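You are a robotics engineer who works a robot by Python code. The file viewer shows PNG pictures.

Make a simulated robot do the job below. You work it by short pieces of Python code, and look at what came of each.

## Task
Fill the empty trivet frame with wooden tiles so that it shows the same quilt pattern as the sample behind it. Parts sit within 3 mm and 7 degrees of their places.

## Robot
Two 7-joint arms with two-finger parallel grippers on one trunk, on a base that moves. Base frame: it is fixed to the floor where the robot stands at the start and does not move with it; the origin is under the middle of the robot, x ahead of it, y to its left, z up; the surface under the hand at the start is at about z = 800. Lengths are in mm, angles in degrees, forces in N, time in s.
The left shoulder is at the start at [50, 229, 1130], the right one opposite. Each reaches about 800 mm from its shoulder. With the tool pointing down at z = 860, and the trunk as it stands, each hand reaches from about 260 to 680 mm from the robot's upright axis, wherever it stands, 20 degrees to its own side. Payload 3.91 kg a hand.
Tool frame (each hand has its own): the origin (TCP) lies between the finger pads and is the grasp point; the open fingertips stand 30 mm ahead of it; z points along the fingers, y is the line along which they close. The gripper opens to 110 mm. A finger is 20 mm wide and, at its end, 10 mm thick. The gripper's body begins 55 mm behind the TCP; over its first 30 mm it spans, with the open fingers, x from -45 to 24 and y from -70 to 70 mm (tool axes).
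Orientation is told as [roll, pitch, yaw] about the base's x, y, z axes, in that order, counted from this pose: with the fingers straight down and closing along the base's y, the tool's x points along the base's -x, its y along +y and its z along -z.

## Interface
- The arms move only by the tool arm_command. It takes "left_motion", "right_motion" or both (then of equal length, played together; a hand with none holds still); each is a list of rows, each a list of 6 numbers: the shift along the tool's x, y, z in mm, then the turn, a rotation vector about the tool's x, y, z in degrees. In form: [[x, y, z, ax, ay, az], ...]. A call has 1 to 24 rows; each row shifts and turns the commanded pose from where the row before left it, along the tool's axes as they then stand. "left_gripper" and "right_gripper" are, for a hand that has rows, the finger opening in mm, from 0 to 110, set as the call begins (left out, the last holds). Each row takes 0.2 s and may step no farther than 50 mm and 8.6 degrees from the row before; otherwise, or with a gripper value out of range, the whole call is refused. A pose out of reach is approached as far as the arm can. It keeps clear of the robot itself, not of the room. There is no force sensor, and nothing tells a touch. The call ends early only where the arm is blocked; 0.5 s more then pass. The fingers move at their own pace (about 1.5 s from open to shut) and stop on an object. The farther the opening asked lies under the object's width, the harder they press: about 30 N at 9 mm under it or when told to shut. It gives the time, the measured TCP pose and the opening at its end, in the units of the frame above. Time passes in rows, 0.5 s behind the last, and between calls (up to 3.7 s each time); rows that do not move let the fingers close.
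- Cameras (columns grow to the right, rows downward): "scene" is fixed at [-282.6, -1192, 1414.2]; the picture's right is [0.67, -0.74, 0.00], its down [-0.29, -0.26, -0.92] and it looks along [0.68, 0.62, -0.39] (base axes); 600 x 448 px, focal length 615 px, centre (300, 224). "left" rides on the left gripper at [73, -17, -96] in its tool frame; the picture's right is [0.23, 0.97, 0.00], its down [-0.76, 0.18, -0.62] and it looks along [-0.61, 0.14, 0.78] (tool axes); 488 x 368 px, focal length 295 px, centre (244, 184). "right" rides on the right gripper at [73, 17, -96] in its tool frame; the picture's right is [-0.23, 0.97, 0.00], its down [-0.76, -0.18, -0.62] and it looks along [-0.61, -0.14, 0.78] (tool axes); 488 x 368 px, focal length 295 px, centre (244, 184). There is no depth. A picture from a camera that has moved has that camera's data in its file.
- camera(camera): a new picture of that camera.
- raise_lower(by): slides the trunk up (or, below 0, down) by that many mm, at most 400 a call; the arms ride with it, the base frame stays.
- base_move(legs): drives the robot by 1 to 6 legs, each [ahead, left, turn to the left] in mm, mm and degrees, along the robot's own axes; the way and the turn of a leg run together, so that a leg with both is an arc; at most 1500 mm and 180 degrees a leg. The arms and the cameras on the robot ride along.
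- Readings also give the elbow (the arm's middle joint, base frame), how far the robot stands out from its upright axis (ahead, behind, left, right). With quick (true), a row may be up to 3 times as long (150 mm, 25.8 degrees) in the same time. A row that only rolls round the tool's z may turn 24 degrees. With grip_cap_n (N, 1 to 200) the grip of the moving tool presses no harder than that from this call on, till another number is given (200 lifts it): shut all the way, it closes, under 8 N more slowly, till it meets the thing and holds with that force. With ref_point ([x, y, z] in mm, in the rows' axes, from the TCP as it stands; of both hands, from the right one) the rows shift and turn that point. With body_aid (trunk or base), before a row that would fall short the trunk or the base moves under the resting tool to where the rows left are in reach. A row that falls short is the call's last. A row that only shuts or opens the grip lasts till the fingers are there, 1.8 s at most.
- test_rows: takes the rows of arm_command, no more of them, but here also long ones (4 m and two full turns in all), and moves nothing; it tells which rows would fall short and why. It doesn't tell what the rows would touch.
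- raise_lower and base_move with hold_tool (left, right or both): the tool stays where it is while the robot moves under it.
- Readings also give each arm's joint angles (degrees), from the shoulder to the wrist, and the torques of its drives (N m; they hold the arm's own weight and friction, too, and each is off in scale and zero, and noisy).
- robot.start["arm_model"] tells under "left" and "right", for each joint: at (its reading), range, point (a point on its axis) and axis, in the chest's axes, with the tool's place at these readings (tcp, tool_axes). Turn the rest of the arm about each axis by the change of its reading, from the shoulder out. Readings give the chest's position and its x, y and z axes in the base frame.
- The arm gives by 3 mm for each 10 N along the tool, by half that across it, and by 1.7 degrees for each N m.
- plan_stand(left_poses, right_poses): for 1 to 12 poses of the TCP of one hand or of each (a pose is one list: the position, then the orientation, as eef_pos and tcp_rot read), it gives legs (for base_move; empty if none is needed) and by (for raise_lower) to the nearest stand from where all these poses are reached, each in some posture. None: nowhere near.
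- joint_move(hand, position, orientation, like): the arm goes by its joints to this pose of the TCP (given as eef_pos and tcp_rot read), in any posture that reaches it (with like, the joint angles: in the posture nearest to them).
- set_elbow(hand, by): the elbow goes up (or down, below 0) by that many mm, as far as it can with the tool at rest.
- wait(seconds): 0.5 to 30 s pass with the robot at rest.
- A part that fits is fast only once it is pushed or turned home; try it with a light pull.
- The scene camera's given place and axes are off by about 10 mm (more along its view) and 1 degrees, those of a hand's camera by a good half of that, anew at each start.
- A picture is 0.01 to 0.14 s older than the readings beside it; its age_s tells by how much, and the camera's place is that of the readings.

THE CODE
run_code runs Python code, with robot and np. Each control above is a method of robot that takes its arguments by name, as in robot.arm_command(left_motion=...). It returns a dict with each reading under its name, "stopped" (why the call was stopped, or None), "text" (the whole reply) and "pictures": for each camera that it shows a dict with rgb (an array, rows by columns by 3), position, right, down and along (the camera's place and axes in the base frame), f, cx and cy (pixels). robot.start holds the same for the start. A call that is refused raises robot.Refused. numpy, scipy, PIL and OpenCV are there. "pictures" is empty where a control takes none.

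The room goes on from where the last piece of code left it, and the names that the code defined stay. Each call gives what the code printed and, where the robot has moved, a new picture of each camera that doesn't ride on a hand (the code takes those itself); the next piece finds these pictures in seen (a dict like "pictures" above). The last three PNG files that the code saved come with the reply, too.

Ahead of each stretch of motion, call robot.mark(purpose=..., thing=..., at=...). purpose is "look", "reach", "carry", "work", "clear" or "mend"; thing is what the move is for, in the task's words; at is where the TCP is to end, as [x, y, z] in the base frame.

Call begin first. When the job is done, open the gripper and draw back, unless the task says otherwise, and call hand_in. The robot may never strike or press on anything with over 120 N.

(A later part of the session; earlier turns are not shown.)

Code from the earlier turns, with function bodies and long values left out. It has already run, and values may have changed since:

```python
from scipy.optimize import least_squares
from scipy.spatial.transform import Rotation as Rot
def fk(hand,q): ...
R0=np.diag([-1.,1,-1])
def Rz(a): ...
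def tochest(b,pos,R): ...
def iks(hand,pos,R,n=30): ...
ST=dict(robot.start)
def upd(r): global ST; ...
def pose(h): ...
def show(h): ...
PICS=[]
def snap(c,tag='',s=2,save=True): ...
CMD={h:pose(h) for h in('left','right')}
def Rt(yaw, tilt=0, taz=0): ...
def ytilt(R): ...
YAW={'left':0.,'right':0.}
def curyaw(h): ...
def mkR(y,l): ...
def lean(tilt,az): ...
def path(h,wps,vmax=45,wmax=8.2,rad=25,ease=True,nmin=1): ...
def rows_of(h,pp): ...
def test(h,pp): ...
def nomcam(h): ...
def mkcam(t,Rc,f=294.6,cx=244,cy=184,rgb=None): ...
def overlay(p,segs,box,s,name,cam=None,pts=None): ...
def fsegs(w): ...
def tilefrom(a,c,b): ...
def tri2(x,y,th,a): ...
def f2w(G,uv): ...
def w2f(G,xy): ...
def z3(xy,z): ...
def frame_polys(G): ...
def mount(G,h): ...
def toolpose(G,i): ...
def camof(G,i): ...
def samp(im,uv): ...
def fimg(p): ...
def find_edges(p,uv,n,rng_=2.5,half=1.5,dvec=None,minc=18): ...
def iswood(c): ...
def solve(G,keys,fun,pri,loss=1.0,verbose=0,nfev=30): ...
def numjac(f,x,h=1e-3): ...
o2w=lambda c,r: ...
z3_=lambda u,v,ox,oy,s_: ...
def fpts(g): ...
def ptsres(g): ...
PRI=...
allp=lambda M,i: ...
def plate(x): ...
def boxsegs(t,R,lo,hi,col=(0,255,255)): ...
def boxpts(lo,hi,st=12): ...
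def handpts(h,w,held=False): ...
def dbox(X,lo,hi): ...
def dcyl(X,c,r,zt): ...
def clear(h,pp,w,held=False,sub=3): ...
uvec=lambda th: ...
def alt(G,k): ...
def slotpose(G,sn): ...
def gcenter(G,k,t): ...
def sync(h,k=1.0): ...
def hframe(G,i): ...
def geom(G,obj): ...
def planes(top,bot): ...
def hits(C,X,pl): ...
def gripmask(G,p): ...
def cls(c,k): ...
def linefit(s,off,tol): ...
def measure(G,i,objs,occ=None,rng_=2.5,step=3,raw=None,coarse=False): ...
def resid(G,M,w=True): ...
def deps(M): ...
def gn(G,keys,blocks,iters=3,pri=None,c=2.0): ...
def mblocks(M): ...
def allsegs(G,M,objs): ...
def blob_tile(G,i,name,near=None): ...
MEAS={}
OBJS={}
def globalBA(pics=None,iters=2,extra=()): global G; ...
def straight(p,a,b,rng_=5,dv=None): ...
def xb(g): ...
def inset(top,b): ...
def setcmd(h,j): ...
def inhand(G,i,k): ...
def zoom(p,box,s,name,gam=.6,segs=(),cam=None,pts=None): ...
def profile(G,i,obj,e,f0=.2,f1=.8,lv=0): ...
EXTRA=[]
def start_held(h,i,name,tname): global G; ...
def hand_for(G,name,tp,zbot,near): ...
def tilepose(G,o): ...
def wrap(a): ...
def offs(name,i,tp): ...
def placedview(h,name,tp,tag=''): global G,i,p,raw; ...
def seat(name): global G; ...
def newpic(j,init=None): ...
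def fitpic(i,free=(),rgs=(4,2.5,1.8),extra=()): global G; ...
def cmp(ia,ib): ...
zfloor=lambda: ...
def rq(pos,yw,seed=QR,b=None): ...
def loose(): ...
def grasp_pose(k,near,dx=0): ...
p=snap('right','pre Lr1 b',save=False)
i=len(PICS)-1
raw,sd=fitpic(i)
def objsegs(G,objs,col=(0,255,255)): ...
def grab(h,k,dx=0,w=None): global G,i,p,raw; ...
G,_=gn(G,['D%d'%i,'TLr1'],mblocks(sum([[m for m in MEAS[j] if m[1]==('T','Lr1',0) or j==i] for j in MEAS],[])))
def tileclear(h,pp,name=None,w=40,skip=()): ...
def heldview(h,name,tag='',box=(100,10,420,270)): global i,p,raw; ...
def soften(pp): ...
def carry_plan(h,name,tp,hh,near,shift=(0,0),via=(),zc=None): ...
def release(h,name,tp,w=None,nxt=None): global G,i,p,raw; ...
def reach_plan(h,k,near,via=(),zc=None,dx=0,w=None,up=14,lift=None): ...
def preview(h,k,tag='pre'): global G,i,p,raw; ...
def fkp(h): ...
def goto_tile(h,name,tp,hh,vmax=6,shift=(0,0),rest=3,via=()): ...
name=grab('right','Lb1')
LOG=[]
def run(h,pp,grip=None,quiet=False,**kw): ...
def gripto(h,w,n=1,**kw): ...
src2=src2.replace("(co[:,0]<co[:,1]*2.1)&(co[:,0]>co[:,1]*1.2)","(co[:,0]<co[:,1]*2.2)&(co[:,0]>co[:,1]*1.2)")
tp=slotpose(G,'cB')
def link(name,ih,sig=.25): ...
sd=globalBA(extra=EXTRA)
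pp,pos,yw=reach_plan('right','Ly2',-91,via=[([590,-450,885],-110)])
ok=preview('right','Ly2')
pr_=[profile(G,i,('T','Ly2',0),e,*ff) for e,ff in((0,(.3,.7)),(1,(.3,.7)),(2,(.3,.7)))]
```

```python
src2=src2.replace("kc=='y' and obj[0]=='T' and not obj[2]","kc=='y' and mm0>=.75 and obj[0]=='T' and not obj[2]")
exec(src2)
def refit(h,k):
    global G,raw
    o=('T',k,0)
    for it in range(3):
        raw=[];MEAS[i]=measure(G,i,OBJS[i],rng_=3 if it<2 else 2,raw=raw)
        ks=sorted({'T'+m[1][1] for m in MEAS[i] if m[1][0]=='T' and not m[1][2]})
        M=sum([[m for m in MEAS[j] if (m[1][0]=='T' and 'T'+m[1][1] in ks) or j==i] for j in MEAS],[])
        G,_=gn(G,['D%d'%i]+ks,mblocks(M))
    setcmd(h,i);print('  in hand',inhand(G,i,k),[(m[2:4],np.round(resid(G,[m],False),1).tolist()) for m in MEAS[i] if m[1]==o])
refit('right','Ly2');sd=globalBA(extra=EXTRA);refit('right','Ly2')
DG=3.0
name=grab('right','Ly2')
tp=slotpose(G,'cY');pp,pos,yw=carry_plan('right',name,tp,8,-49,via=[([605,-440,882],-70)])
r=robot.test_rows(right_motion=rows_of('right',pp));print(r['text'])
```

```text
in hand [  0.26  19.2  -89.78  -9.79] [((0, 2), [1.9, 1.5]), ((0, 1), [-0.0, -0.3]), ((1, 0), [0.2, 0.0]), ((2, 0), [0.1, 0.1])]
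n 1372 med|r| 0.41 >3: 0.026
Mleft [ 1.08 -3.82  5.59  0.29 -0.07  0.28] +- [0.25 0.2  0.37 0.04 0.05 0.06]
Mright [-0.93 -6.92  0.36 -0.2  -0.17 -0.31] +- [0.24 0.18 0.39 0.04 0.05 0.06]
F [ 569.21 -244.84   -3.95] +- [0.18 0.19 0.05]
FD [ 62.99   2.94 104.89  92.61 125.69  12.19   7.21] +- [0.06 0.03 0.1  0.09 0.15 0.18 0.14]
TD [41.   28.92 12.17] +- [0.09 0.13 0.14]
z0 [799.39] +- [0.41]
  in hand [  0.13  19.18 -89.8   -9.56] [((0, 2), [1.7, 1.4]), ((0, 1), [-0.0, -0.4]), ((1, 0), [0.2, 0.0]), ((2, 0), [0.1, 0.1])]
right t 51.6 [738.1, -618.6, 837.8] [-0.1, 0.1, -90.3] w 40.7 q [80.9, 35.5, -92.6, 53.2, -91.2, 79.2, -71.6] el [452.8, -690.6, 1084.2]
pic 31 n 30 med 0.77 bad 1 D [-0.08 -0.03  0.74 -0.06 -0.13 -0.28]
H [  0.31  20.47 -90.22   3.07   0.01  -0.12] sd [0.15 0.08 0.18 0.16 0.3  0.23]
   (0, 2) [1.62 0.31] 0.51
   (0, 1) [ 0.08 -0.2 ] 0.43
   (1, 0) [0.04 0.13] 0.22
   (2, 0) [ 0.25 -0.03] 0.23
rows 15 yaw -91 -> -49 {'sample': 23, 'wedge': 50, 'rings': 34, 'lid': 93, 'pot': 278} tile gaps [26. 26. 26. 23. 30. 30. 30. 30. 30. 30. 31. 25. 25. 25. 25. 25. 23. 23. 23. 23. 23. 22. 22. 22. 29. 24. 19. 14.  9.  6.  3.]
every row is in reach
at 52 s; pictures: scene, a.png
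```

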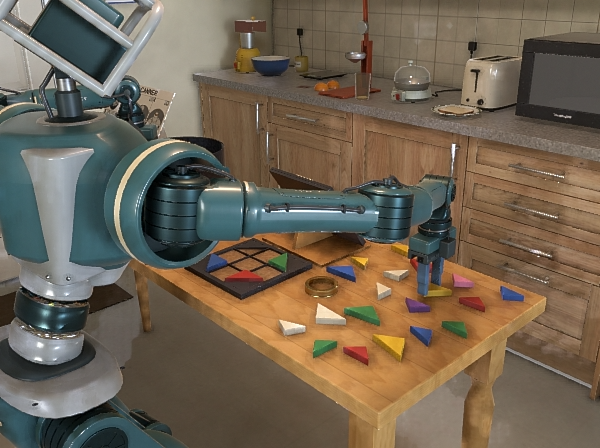

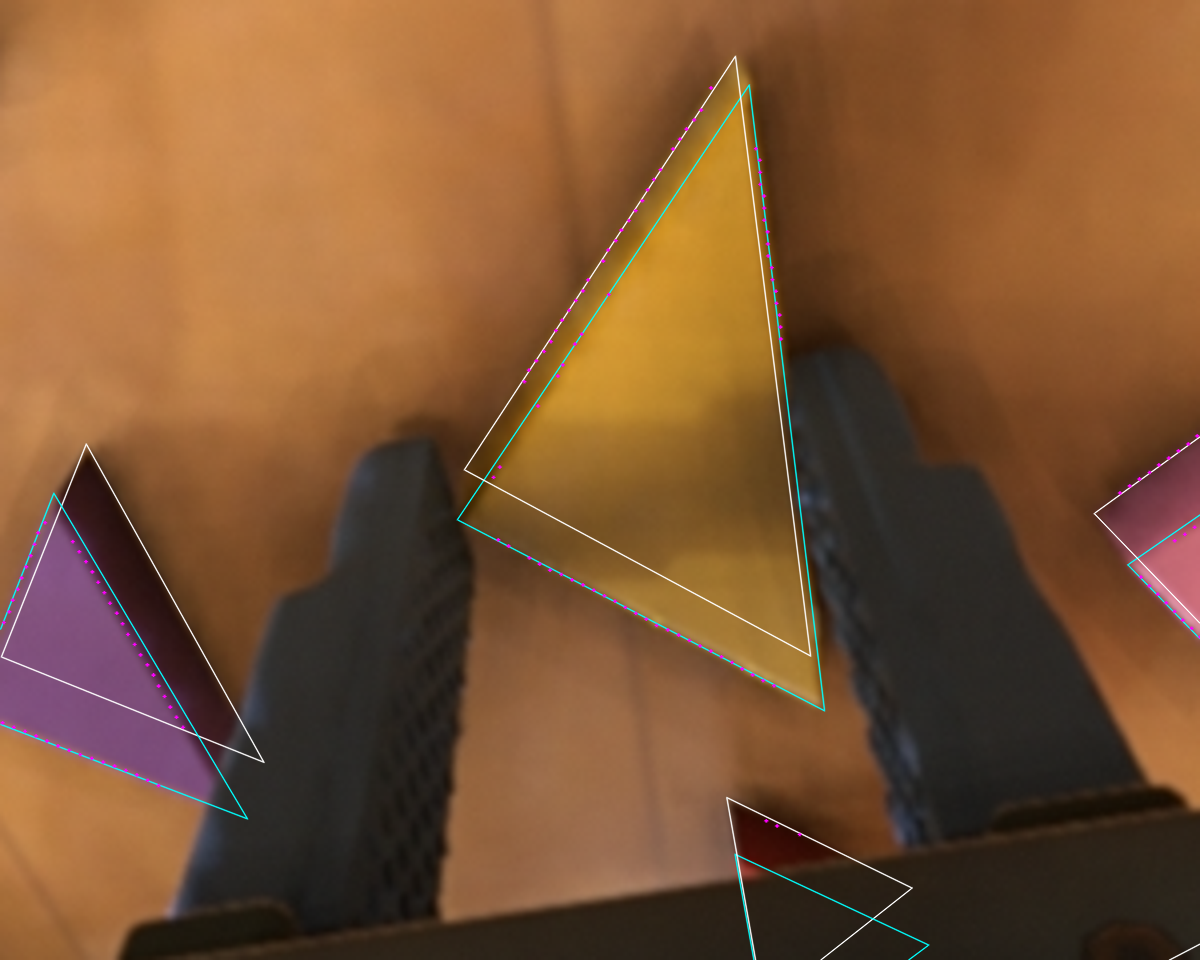

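```python
src2=src2.replace("else: levels=[(2,.35)]+","else: levels=[(2,.55)]+");exec(src2)
def hfit(name,pics):
    global G
    M=sum([MEAS[j] for j in pics],[]);B=mblocks(M)+[b for b in EXTRA if 'H'+name in b[1]]
    G,sd=gn(G,['H'+name]+['D%d'%j for j in pics],B);return sd
def hpics(name): return [j for j in MEAS if any(o[0]=='H' and o[1]==name for o in OBJS[j])]
def look(h,name,tp):
    heldview(h,name);hfit(name,hpics(name));setcmd(h,i);return offs(name,i,tp)
robot.mark(purpose='carry',thing='large yellow tile',at=[float(pos[0]),float(pos[1]),846.])
run('right',pp+pp[-1:]*2)
d,da,zb=look('right',name,tp)
if np.linalg.norm(d)<3:
    goto_tile('right',name,tp,5.3)
    d,da,zb=look('right',name,tp)
```

```text
right t 55.1 [620.7, -199.6, 853.7] [0.0, 0.2, -48.9] w 40.7 q [82.5, -7.0, -96.1, 60.9, -94.0, 81.8, -62.4] el [495.2, -471.1, 1086.9]
  err [ 0.3  0.4 -0.5] [ 0.15  0.13 -0.17]
pic 32 n 48 med 0.65 bad 3 D [-0.83 -0.59  0.33 -0.    0.05 -0.07]
  held: [((0, 2), [-0.5, -0.7]), ((0, 1), [0.3, 1.8]), ((1, 0), [-0.1, 0.2]), ((2, 0), [0.7, 0.9])]
off [-0.52 -0.14] -0.4 h [7.98 7.97 7.8 ] D [-0.83 -0.59  0.33 -0.    0.05 -0.07]
pic 33 n 44 med 0.54 bad 3 D [ 0.13 -1.   -1.51 -0.04 -0.01 -0.15]
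  held: [((0, 2), [-0.3, -0.8]), ((0, 1), [1.5, 1.7]), ((1, 0), [-0.2, 0.2]), ((2, 0), [0.6, 0.6])]
off [-0.26 -0.85] -0.05 h [5.44 5.92 6.22] D [ 0.13 -1.   -1.51 -0.04 -0.01 -0.15]
at 56 s; pictures: scene, a.png, b.png
```

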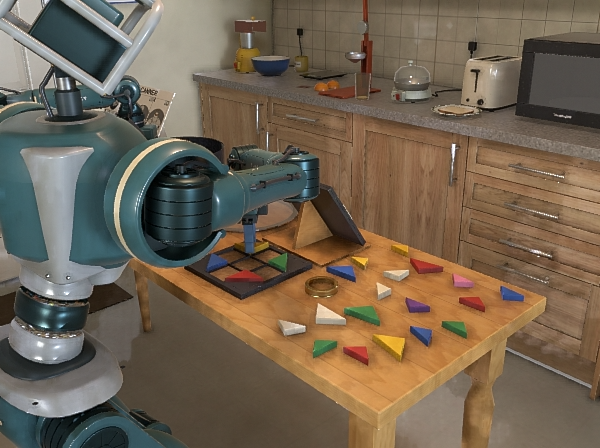

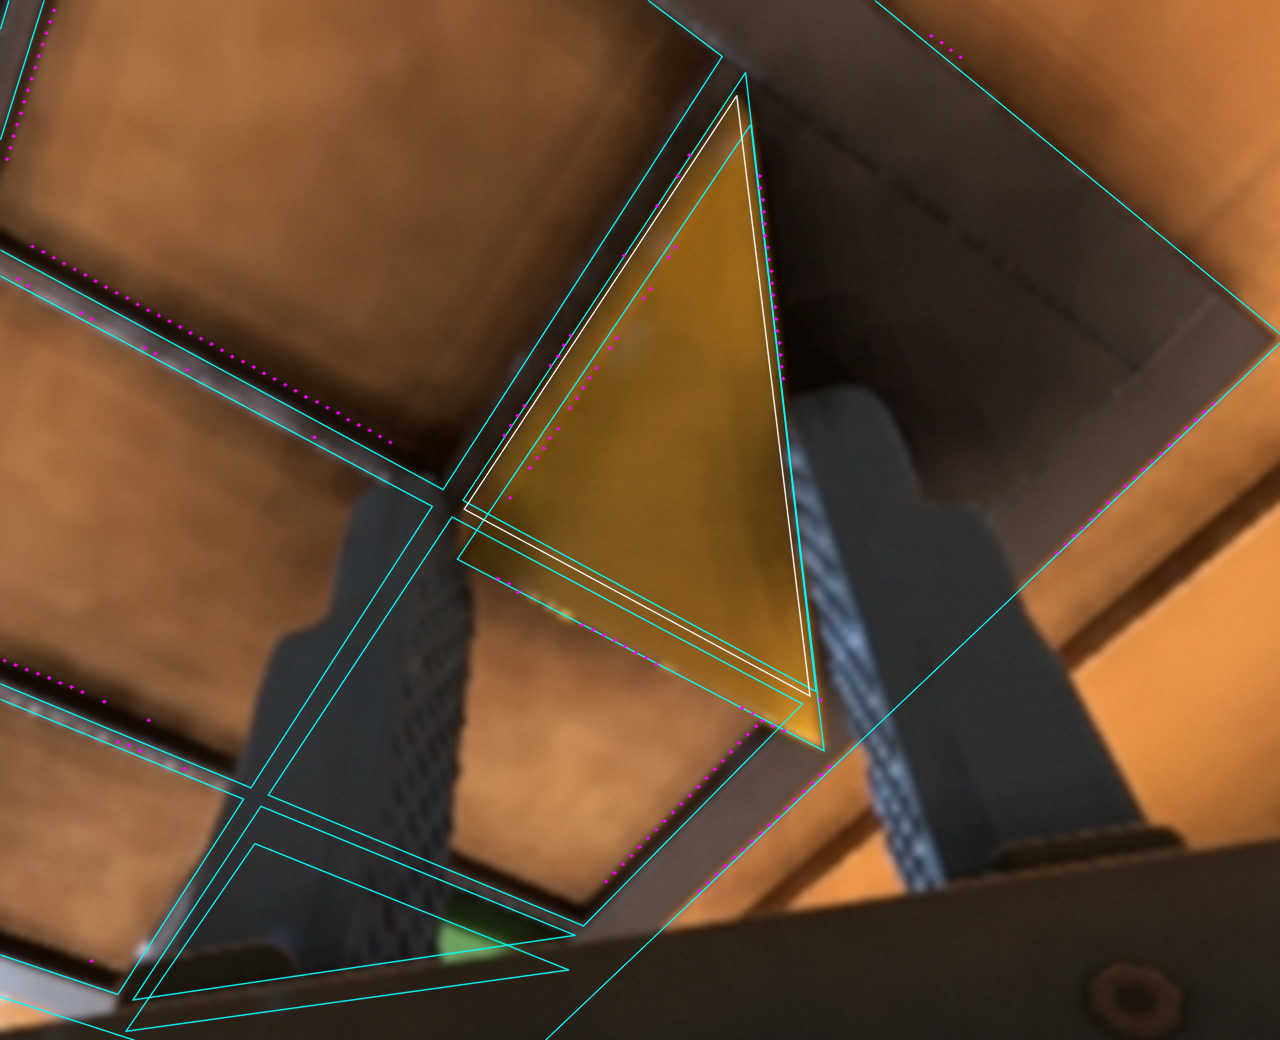

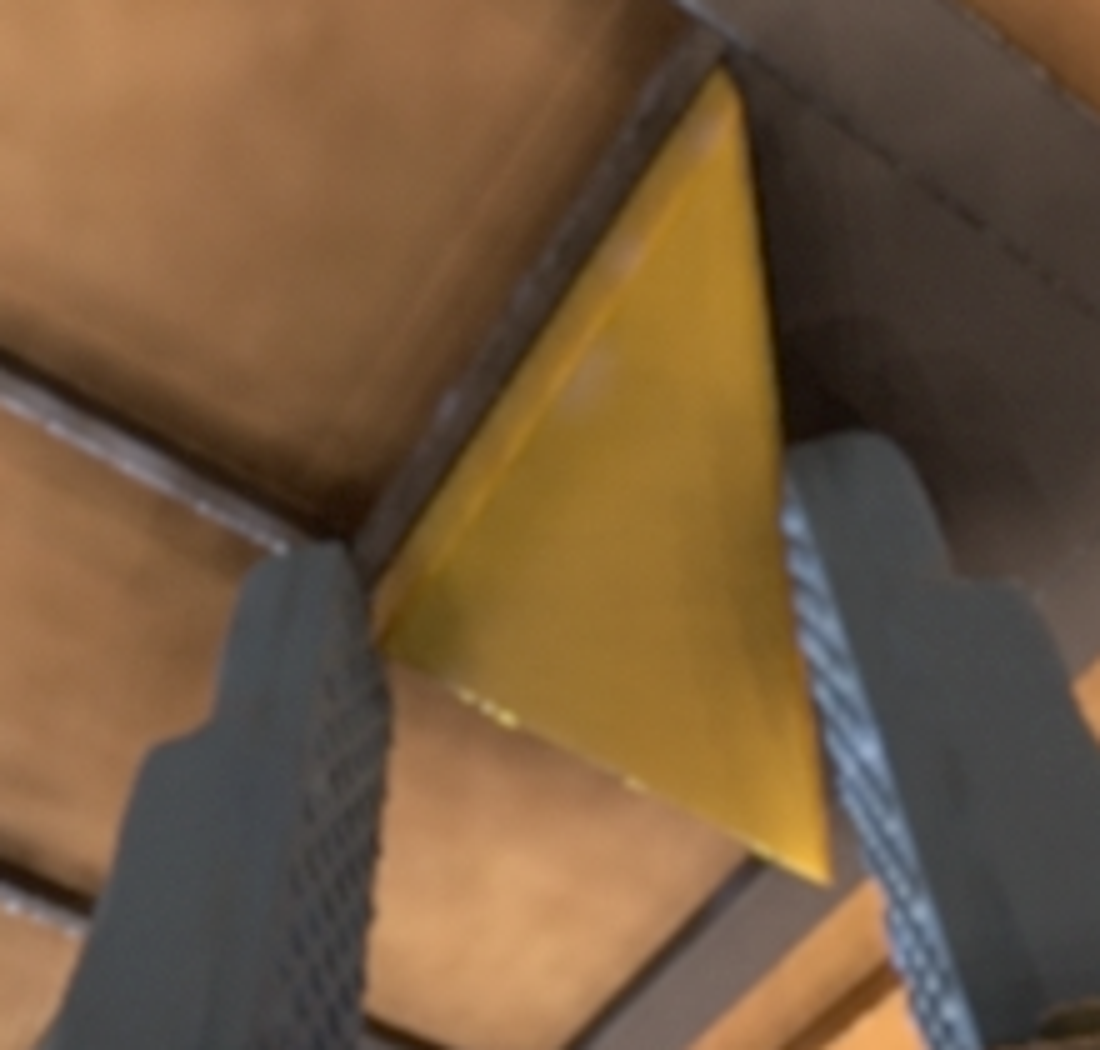

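```python
GAM=1.0
def find_edges(p,uv,n,rng_=2.5,half=1.5,dvec=None,minc=18):
    im=fimg(p);t=np.array([-n[1],n[0]]);ss=np.arange(-rng_-2,rng_+2.01,.25)
    pts=uv[:,None,None,:]+ss[None,:,None,None]*n+np.linspace(-half,half,5)[None,None,:,None]*t
    pr=samp(im,pts).mean(2);pl=pr
    if GAM!=1:
        ref=np.maximum(pr.max(-1).mean(1),20)[:,None,None];pl=(np.maximum(pr,0)/ref)**GAM*ref/GAM
        if dvec is not None and dvec.min()<-.3:
            wd=np.array([170,110,60.]);dvec=dvec*(wd/wd[1])**(1-GAM);dvec=dvec/np.linalg.norm(dvec)*1.3
    g=(pl[:,6:]-pl[:,:-6]);sg=ss[3:-3]
    mag=np.linalg.norm(g,axis=-1) if dvec is None else g@dvec
    w=np.where(np.abs(sg)<=rng_,1-.25*(sg/rng_)**2,0)
    j=np.clip(np.argmax(mag*w,1),1,len(sg)-2);I=np.arange(len(uv))
    for _ in range(3):
        j=np.clip(j+(mag[I,j+1]>mag[I,j]).astype(int)-(mag[I,j-1]>mag[I,j]).astype(int),1,len(sg)-2)
    a,b,c=mag[I,j-1],mag[I,j],mag[I,j+1];den=a-2*b+c
    off=sg[j]+.25*np.clip(.5*(a-c)/np.where(np.abs(den)<1e-6,-1e-6,den),-1,1)
    ok=(b>minc*(1 if GAM==1 else .6))&(np.abs(off)<rng_)&(den<0);jj=j+3
    return off,ok,pr[I,np.clip(jj-7,0,len(ss)-1)],pr[I,np.clip(jj+7,0,len(ss)-1)]
G0=dict(G);M0=dict(MEAS);NOB={13,21,28}
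def remeasure(js=None):
    for j in (js or MEAS): MEAS[j]=[m for m in measure(G,j,OBJS[j],rng_=2.5 if j>6 else 1.8) if not(j in NOB and m[1][0]=='H' and m[3]==1)]
RES={}
for GAM in(1.0,2.2):
    G=dict(G0);remeasure();sd=globalBA(extra=EXTRA);print('GAM',GAM,G['ZF'],G['BV'],G['BS'])
    for cam in('left','right'):
        for kind,sel in(('frame top',lambda m:m[1][0] in 'OP' and m[3]==0),('frame floor',lambda m:m[1][0] in 'OP' and m[3]==1),('tile0',lambda m:m[1][0] in 'TH' and m[3]==0),('tile1',lambda m:m[1][0] in 'TH' and m[3]==1),('H1',lambda m:m[1][0]=='H' and m[3]==1),('tile2',lambda m:m[3]==2)):
            r=resid(G,[m for j in MEAS if j>6 and PICS[j]['cam']==cam for m in MEAS[j] if sel(m)],False);print('  ',cam,kind,len(r),'mean',r.mean().round(2),'mad',np.median(np.abs(r)).round(2),'rms',r.std().round(2))
    offs(name,i,slotpose(G,'cY'));print([np.round(G['T'+k+'f'][:2]-slotpose(G,s_)[:2],2) for k,s_ in(('Lr1','cR'),('Lb1','cB'),('Lg2','cG'))]);RES[GAM]=(dict(G),dict(MEAS))
```

```text
n 1554 med|r| 0.4 >3: 0.024
Mleft [ 1.04 -3.93  5.52  0.28 -0.06  0.25] +- [0.25 0.2  0.37 0.04 0.05 0.06]
Mright [-0.85 -6.97  0.49 -0.21 -0.22 -0.32] +- [0.22 0.16 0.38 0.04 0.04 0.05]
F [ 569.25 -244.81   -3.91] +- [0.17 0.18 0.05]
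FD [ 63.04   2.95 104.96  92.64 125.79  12.06   7.17] +- [0.06 0.03 0.1  0.09 0.14 0.17 0.14]
TD [41.04 28.69 12.19] +- [0.09 0.12 0.13]
z0 [799.4] +- [0.4]
GAM 1.0 [7.67] [0.72] [0.01 1.01]
   left frame top 96 mean 0.07 mad 0.07 rms 0.22
   left frame floor 112 mean 0.0 mad 0.07 rms 0.36
   left tile0 16 mean -0.02 mad 0.06 rms 0.1
   left tile1 16 mean -0.02 mad 0.48 rms 0.59
   left H1 12 mean -0.02 mad 0.45 rms 0.48
   left tile2 14 mean -0.12 mad 0.6 rms 0.75
   right frame top 100 mean -0.08 mad 0.13 rms 0.39
   right frame floor 152 mean -0.01 mad 0.13 rms 0.48
   right tile0 142 mean -0.02 mad 0.1 rms 0.2
   right tile1 80 mean 0.0 mad 0.25 rms 0.63
   right H1 16 mean 0.64 mad 0.9 rms 0.76
   right tile2 116 mean 0.04 mad 0.35 rms 0.56
off [-0.64 -0.96] -0.14 h [5.6  6.03 6.54] D [ 0.01 -1.18 -1.6  -0.08 -0.11 -0.17]
[array([ 0.14, -0.68]), array([-0.55, -0.48]), array([0.14, 0.17])]
n 1550 med|r| 0.4 >3: 0.022
Mleft [ 1.03 -4.11  5.37  0.28 -0.03  0.22] +- [0.25 0.2  0.37 0.04 0.05 0.06]
Mright [-0.97 -7.11  0.54 -0.23 -0.2  -0.34] +- [0.22 0.15 0.38 0.03 0.04 0.05]
F [ 569.22 -244.85   -3.88] +- [0.17 0.18 0.05]
FD [ 63.04   3.   105.12  92.6  125.65  12.17   6.88] +- [0.06 0.03 0.1  0.09 0.14 0.18 0.15]
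TD [40.67 28.19 12.26] +- [0.09 0.12 0.15]
z0 [799.32] +- [0.41]
GAM 2.2 [7.59] [0.68] [0.05 0.93]
   left frame top 98 mean -0.0 mad 0.09 rms 0.25
   left frame floor 114 mean -0.07 mad 0.1 rms 0.34
   left tile0 16 mean 0.03 mad 0.1 rms 0.15
   left tile1 16 mean -0.0 mad 0.42 rms 0.71
   left H1 12 mean 0.05 mad 0.26 rms 0.63
   left tile2 14 mean 0.14 mad 0.54 rms 0.87
   right frame top 102 mean -0.11 mad 0.14 rms 0.42
   right frame floor 170 mean -0.04 mad 0.11 rms 0.45
   right tile0 142 mean -0.06 mad 0.08 rms 0.27
   right tile1 50 mean 0.02 mad 0.14 rms 0.42
   right H1 14 mean 0.37 mad 0.32 rms 0.49
   right tile2 116 mean 0.05 mad 0.31 rms 0.6
off [-0.39 -0.61] 0.29 h [5.87 6.38 6.84] D [ 0.12 -0.65 -1.32 -0.09  0.02 -0.09]
[array([ 0.01, -0.65]), array([-0.39, -0.52]), array([0.24, 0.19])]
at 56 s; pictures: none, as the robot has not moved
```

```python
def chain(h,L):
    T=[];p_=np.zeros(3);R=np.eye(3)
    for e in L:
        for r in e['rows']: p_=p_+R@np.array(r[:3]);R=R@Rot.from_rotvec(np.radians(r[3:])).as_matrix()
        T.append((p_.copy(),R.copy()))
    return T
L=[e for e in LOG if e['h']=='right'];T=chain('right',L)
obs=[(k,e['pic']) for k,e in enumerate(L) if 'D%d'%e['pic'] in G and (k+1==len(L) or L[k+1]['pic']!=e['pic'])]
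def cres(x):
    t0,R0_=toolpose(G,obs[0][1]);t0=t0+x[:3];R0_=Rot.from_rotvec(np.radians(x[3:])).as_matrix()@R0_;o=[]
    for k,j in obs:
        t,R=toolpose(G,j);o.append(np.r_[t-(t0+R0_@T[k][0]),np.degrees(Rot.from_matrix(R@(R0_@T[k][1]).T).as_rotvec())])
    return np.array(o)
s3=least_squares(lambda x:(cres(x)*[1,1,1,3,3,3]).ravel(),np.zeros(6))
for (k,j),r in zip(obs,cres(s3.x)): print(j,PICS[j]['tag'][:8].ljust(8),len(L[k]['rows']),r,L[k]['q'],np.round(fk('right',L[k]['q'])[0]+[141,-300,1130]-toolpose(G,j)[0],1))
```

```text
25 held Lb1 0 [ 0.74  1.23 -0.46 -0.14 -0.1  -0.07] [81.5, 38.2, -103.2, 129.6, -107.2, 80.5, 4.6] [-0.4 -2.4  2.1]
26          12 [ 0.19  0.41 -0.13  0.06 -0.1   0.13] [80.4, -2.9, -95.0, 84.5, -99.1, 84.5, 46.7] [-0.4 -1.2  0.3]
27          4 [ 0.31 -0.13 -0.44  0.22 -0.   -0.11] [80.0, -2.8, -95.3, 84.3, -99.4, 84.1, 47.1] [-0.4 -1.7  0.1]
28          5 [ 0.03 -0.09  0.35  0.01 -0.3   0.14] [79.9, -3.2, -95.7, 84.0, -99.9, 84.0, 46.8] [ 0.2 -1.3  0.9]
29 rel Lb1h 1 [-0.03 -0.04  0.3  -0.   -0.32  0.13] [79.8, -3.2, -95.8, 84.0, -99.9, 84.0, 46.8] [-0.3 -1.7 -0.2]
30 pre Ly2  16 [ 0.32 -0.46 -0.16 -0.18  0.17 -0.01] [82.2, 35.1, -92.6, 52.6, -90.9, 81.0, -71.4] [-0.  -2.   2.7]
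31 held Ly2 1 [-0.04 -0.19 -0.02 -0.06  0.27  0.16] [80.9, 35.5, -92.6, 53.2, -91.2, 79.2, -71.6] [ 0.1 -1.8  2.9]
32          17 [-0.52 -0.03  0.06 -0.01  0.42 -0.22] [82.5, -7.0, -96.1, 60.9, -94.0, 81.8, -62.4] [ 0.4 -2.2  0.2]
33          4 [-1.   -0.71  0.5  -0.28  0.08 -0.07] [82.5, -7.2, -96.4, 60.8, -94.3, 81.7, -62.8] [ 0.7 -1.4  1.1]
at 56 s; pictures: none, as the robot has not moved
```

```python
GAM=2.2;G=dict(RES[2.2][0]);MEAS=dict(RES[2.2][1])
PRI['TD']=(np.array([40.62,28.19,12.]),np.array([.1,.1,.1]));sd=globalBA(extra=EXTRA);print(G['ZF'])
tp=slotpose(G,'cY');d,da,zb=offs(name,i,tp);setcmd('right',i)
def insert(h,name,tp,hh,d,gain=.85,rest=2):
    """finish the sideways correction first, then go straight down"""
    t2=tp.copy();t2[:2]+=(1-gain)*d
    pos,yw=hand_for(G,name,t2,zfloor()+hh,YAW[h]);p0=CMD[h][0];yw=YAW[h]+.7*(yw-YAW[h]);l0=curyaw(h)[1]*.3
    pos[:2]=hand_for_yaw(name,t2,yw,l0)
    pp=[np.r_[pos[:2],p0[2]-.3,yw,l0]]*(2 if np.linalg.norm(d)>.35 else 0)
    n=max(1,int(np.ceil((p0[2]-pos[2])/2.5)))
    pp+=[np.r_[pos[:2],p0[2]+(pos[2]-p0[2])*(k+1)/n,yw,l0] for k in range(n)]
    run(h,pp+pp[-1:]*rest,quiet=True)
def hand_for_yaw(name,tp,yw,l0=(0,0)):
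    H=G['H'+name];a=alt(G,name);c_t=tp[:2]+uvec(tp[2])*a*.4
    ch=np.r_[H[:2]+uvec(H[2])*a*.4,-30+H[3]-12]
    return c_t-(mkR(yw,l0)@R0.T@ch)[:2]
def offs(name,i,tp):
    tq,zb=tilepose(G,('H',name,i));a=alt(G,name);d=tq[:2]+uvec(tq[2])*a*.4-tp[:2]-uvec(tp[2])*a*.4
    print('off',d,round(wrap(tq[2]-tp[2]),2),'h',zb,'tips above floor',round(toolpose(G,i)[0][2]-30-zfloor(),1));return d,wrap(tq[2]-tp[2]),zb
d,da,zb=offs(name,i,tp)
insert('right',name,tp,1.3,d)
heldview('right',name);d,da,zb=offs(name,i,tp)
```

```text
n 1550 med|r| 0.4 >3: 0.022
Mleft [ 1.01 -4.11  5.39  0.28 -0.03  0.22] +- [0.25 0.2  0.37 0.04 0.05 0.06]
Mright [-0.98 -7.12  0.55 -0.23 -0.2  -0.34] +- [0.22 0.15 0.38 0.03 0.04 0.05]
F [ 569.21 -244.86   -3.88] +- [0.17 0.18 0.05]
FD [ 63.03   3.   105.11  92.59 125.62  12.03   6.75] +- [0.06 0.03 0.09 0.09 0.14 0.16 0.13]
TD [40.67 28.2  12.08] +- [0.06 0.07 0.08]
z0 [799.47] +- [0.39]
[7.6]
off [-0.42 -0.58] 0.29 h [5.9  6.41 6.87] D [ 0.11 -0.65 -1.31 -0.09  0.02 -0.09]
off [-0.36 -0.64] 0.29 h [5.9  6.41 6.87] tips above floor 15.0
pic 34 n 46 med 0.49 bad 0 D [ 0.1   0.46  0.86  0.02 -0.03 -0.1 ]
  held: [((0, 1), [-0.6, -0.4]), ((1, 0), [0.3, 0.3]), ((2, 0), [0.2, -0.0])]
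off [-0.07  0.2 ] 0.17 h [0.93 1.12 1.11] tips above floor 9.7
at 58 s; pictures: scene, a.png, b.png
```

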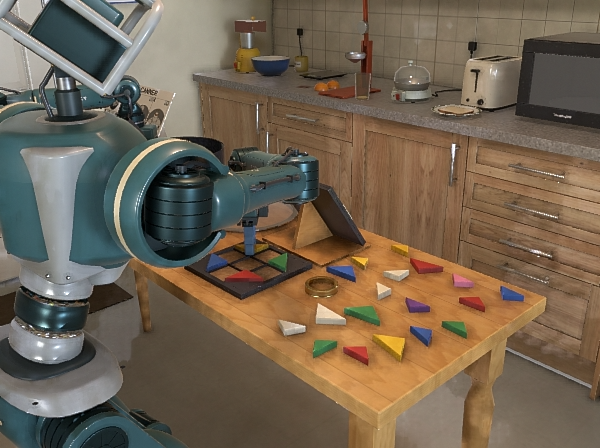

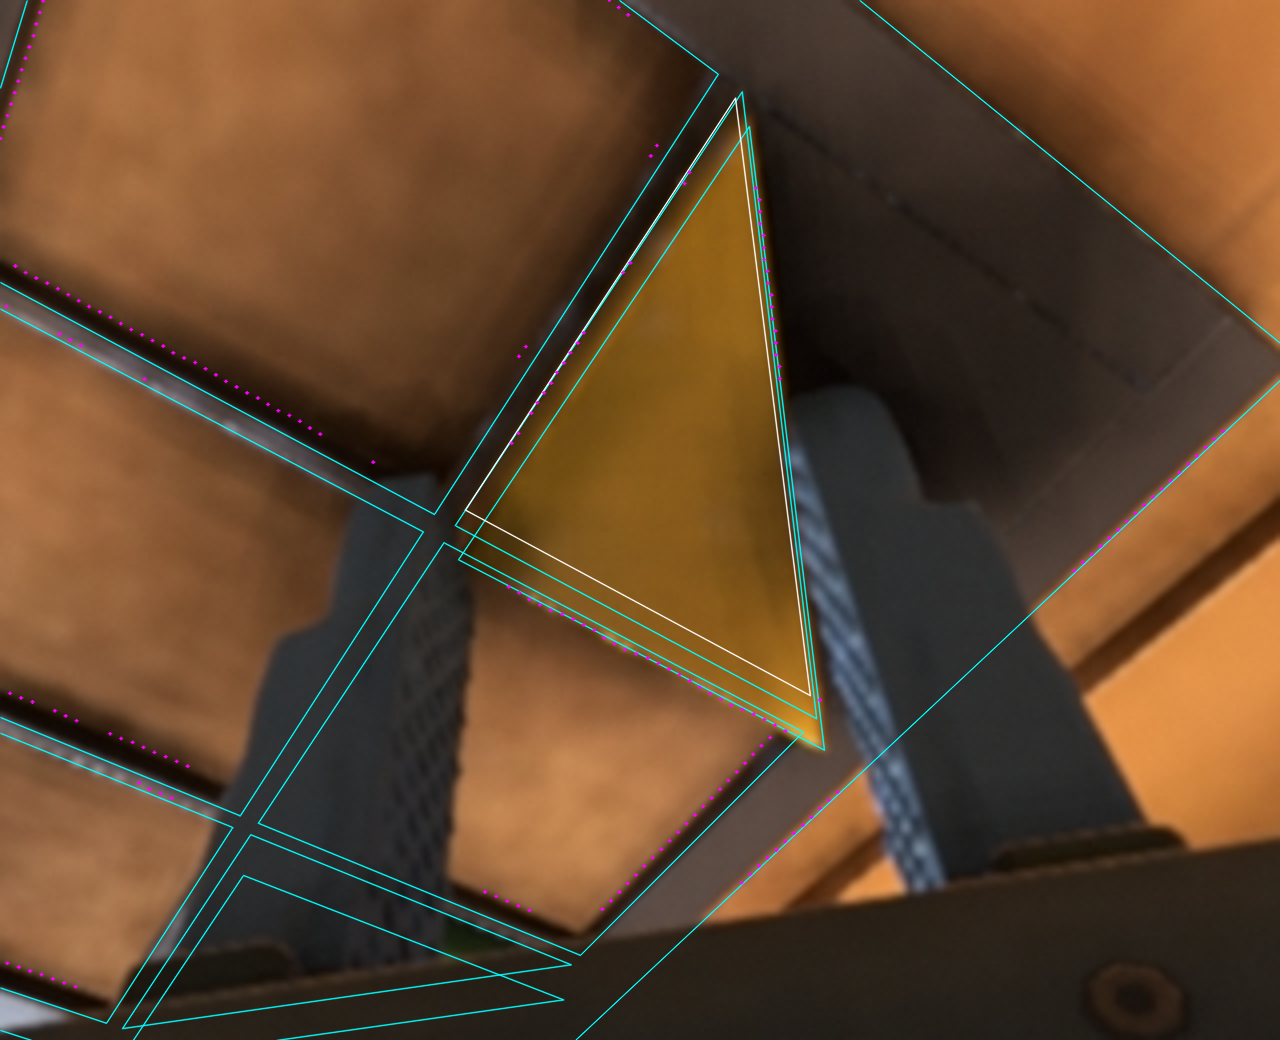

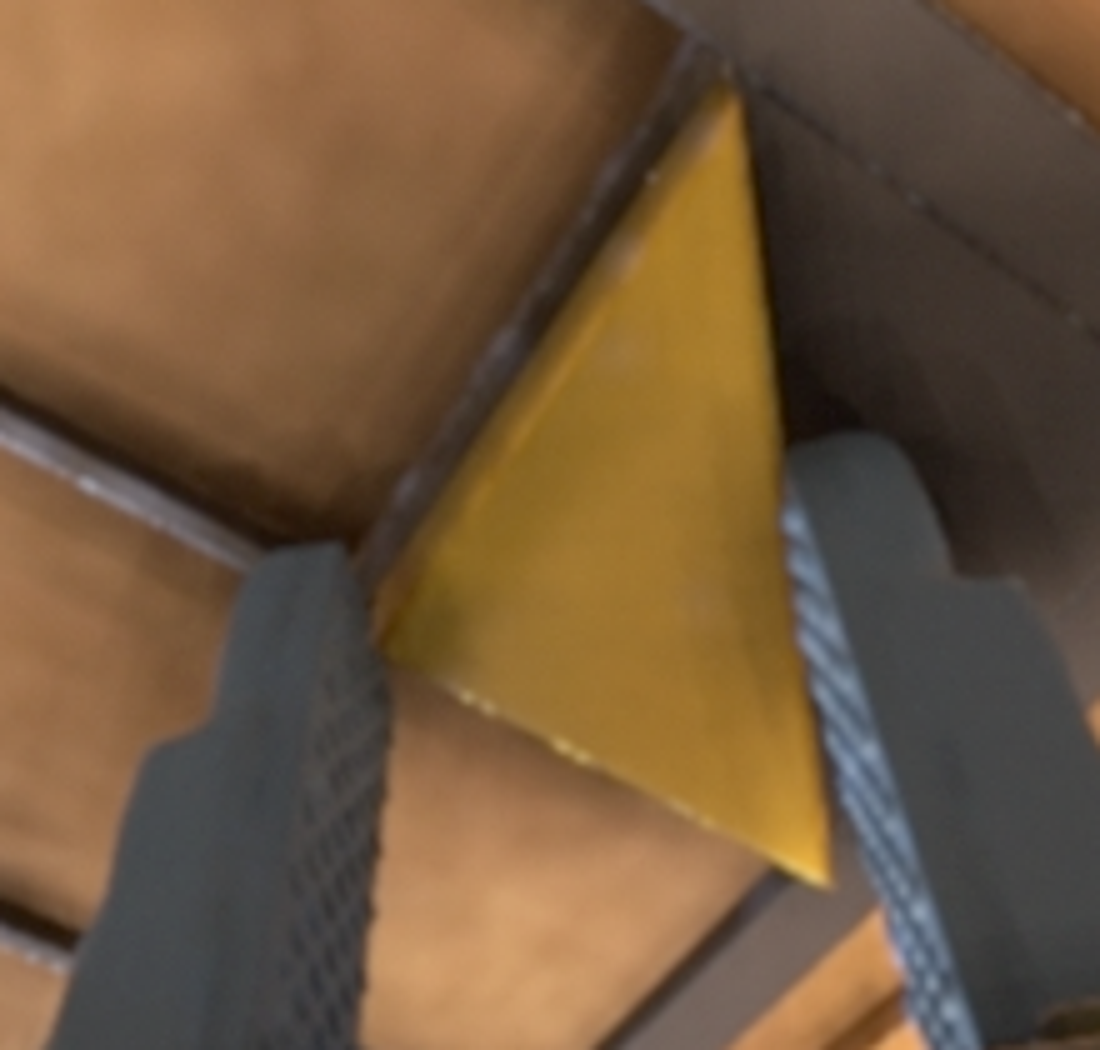

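```python
_release=release
def release(h,name,tp,w=None,lk=True):
    ih=i;NOB.add(ih);_release(h,name,tp,w)
    if lk: link(name,ih,.3)
robot.mark(purpose='clear',thing='large yellow tile',at=[float(x) for x in CMD['right'][0]+[0,0,30]])
release('right',name,tp)
p0=CMD['right'][0]
pp,pos,yw=reach_plan('right','sr1',-93,lift=[p0[0]-4,p0[1],874])
```

```text
right t 58.1 [620.4, -200.4, 845.9] [0.0, 0.0, -48.5] w 46.8 q [81.8, -7.3, -96.5, 60.1, -94.3, 81.2, -63.2] el [494.2, -468.9, 1083.4]
pic 35 n 50 med 0.35 bad 1 D [0.03 0.51 0.83 0.03 0.05 0.  ]
hand moved [-0.07 -0.06 -0.04] free fit [-0.96 -0.18 -0.8   0.8  -2.11  0.66] sd [0.34 0.54 0.27 0.77 2.19 0.87] h [-0.48  1.68  1.19]
pic 35 n 48 med 0.39 bad 2 D [-0.01  0.52  0.79  0.    0.03  0.02]
pic 35 n 48 med 0.41 bad 0 D [0.03 0.53 0.8  0.01 0.05 0.01]
  seated fit [-0.33 -0.24] -0.56 [((0, 2), [1.5, 0.9]), ((1, 0), [0.3, -0.0]), ((2, 0), [0.1, 0.1])]
rows 15 yaw -48 -> -93 {'sample': 35, 'wedge': 67, 'rings': 25, 'lid': 92, 'pot': 279} tile gaps [-0.  9. 20. 22. 25. 25. 25. 24. 24. 24. 24. 24. 24. 24. 25. 25. 27. 31. 31. 31. 31. 31. 31. 31. 31. 28. 26. 21. 16. 14. 11.]
  at grasp {'sample': 274, 'wedge': 363, 'rings': 153, 'lid': 495, 'pot': 721} 16.7
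   every row is in reach
at 58 s; pictures: scene, a.png, b.png
```

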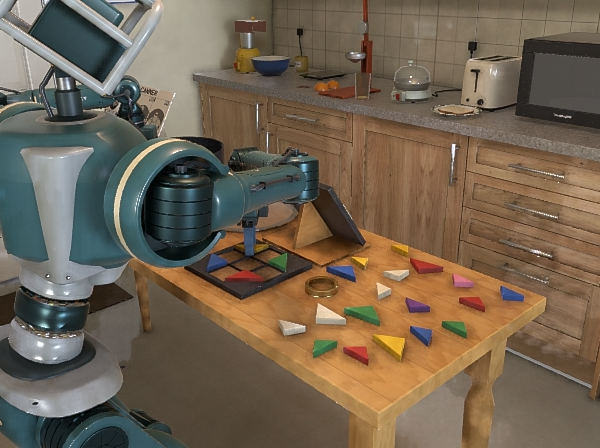

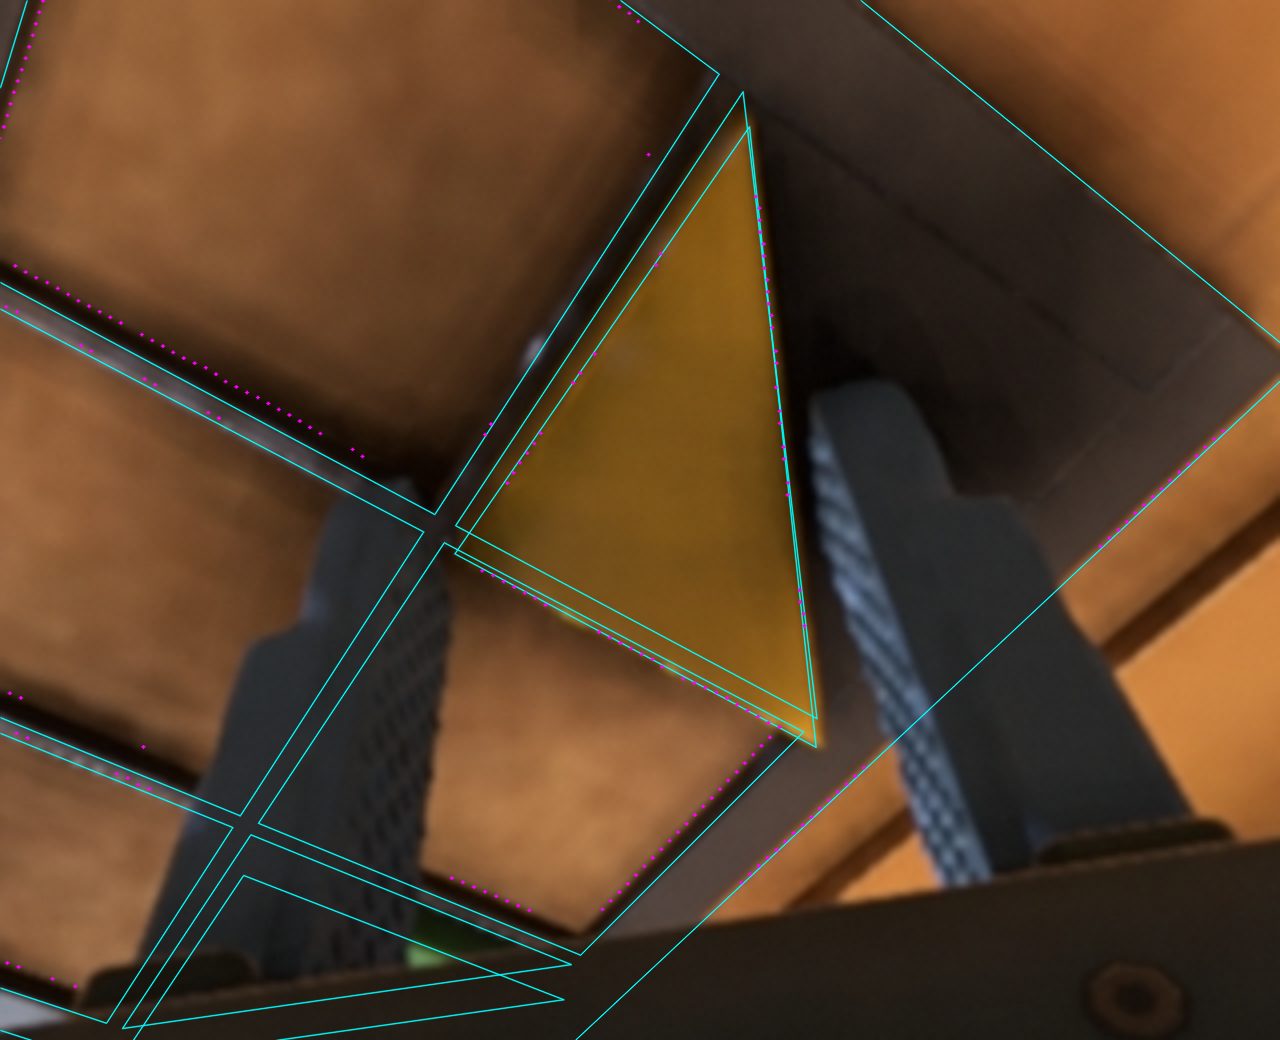

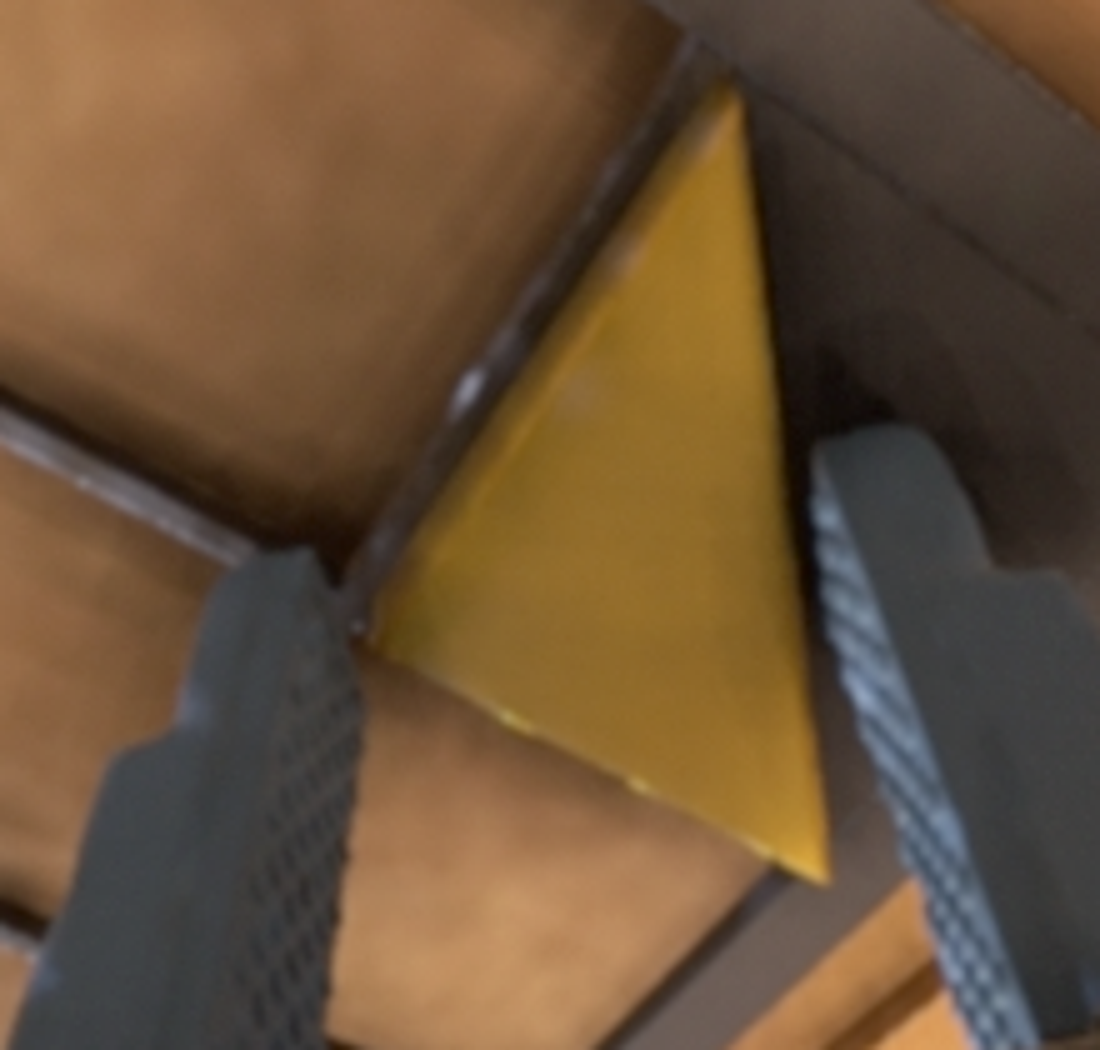

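```python
def pick(h,k,pp,pos,thing,w=None,dx=0):
    robot.mark(purpose='reach',thing=thing,at=[float(x) for x in pos])
    w=w or alt(G,k)+11;cur=ST[h+'_grip_width']
    run(h,pp+pp[-1:],grip=w if w>cur+3 else None)
    ok=preview(h,k);q=inhand(G,i,k)
    if not ok or abs(q[0]+dx)>5 or abs(abs(q[1])-alt(G,k)/2)>4: print('CHECK');return None
    return grab(h,k,dx=dx,w=w-2 if ST[h+'_grip_width']>w+2 else None)
DG=2.8
name=pick('right','sr1',pp,pos,'small red tile')
if name:
    tp=slotpose(G,'mR');pp,pos,yw=carry_plan('right',name,tp,8,-94)
    print(robot.test_rows(right_motion=rows_of('right',pp))['text'])
```

```text
right t 61.7 [460.8, -651.3, 852.8] [0.3, 0.4, -93.0] w 46.8 q [79.8, 85.6, -98.2, 126.9, -101.9, 75.4, -44.3] el [234.3, -836.9, 1116.0]
  err [ 1.4 -1.2  0.3] [ 0.38 -0.32 -0.15]
pic 36 n 28 med 0.7 bad 3 D [-0.58  0.77 -0.96 -0.   -0.01 -0.11]
  in hand [ -0.04 -15.43  89.69 -10.  ] [((0, 0), [0.1, 0.1]), ((1, 2), [0.4, 1.0]), ((2, 0), [0.1, 0.2])]
right t 63.5 [459.6, -650.0, 838.5] [-0.4, -0.3, -92.8] w 28.4 q [78.1, 84.3, -99.1, 126.1, -103.6, 74.4, -43.1] el [242.3, -832.9, 1114.7]
pic 37 n 24 med 0.52 bad 1 D [-0.6   0.77  0.25 -0.04 -0.1  -0.11]
H [  0.75 -14.46  89.94   2.83   0.16   0.22] sd [0.2  0.1  0.22 0.18 0.39 0.29]
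   (0, 0) [-0.12  0.28] 0.26
   (1, 2) [0.11 0.67] 0.7
   (2, 0) [0.14 0.33] 0.28
rows 14 yaw -93 -> -94 {'sample': 103, 'wedge': 121, 'rings': 40, 'lid': 156, 'pot': 309} tile gaps [22. 21. 21. 20. 29. 29. 29. 29. 29. 29. 29. 29. 29. 34. 38. 36. 29. 22. 22. 22. 22. 22. 22. 17. 12.  6.  5.  5.  4.]
every row is in reach
at 64 s; pictures: scene, a.png
```

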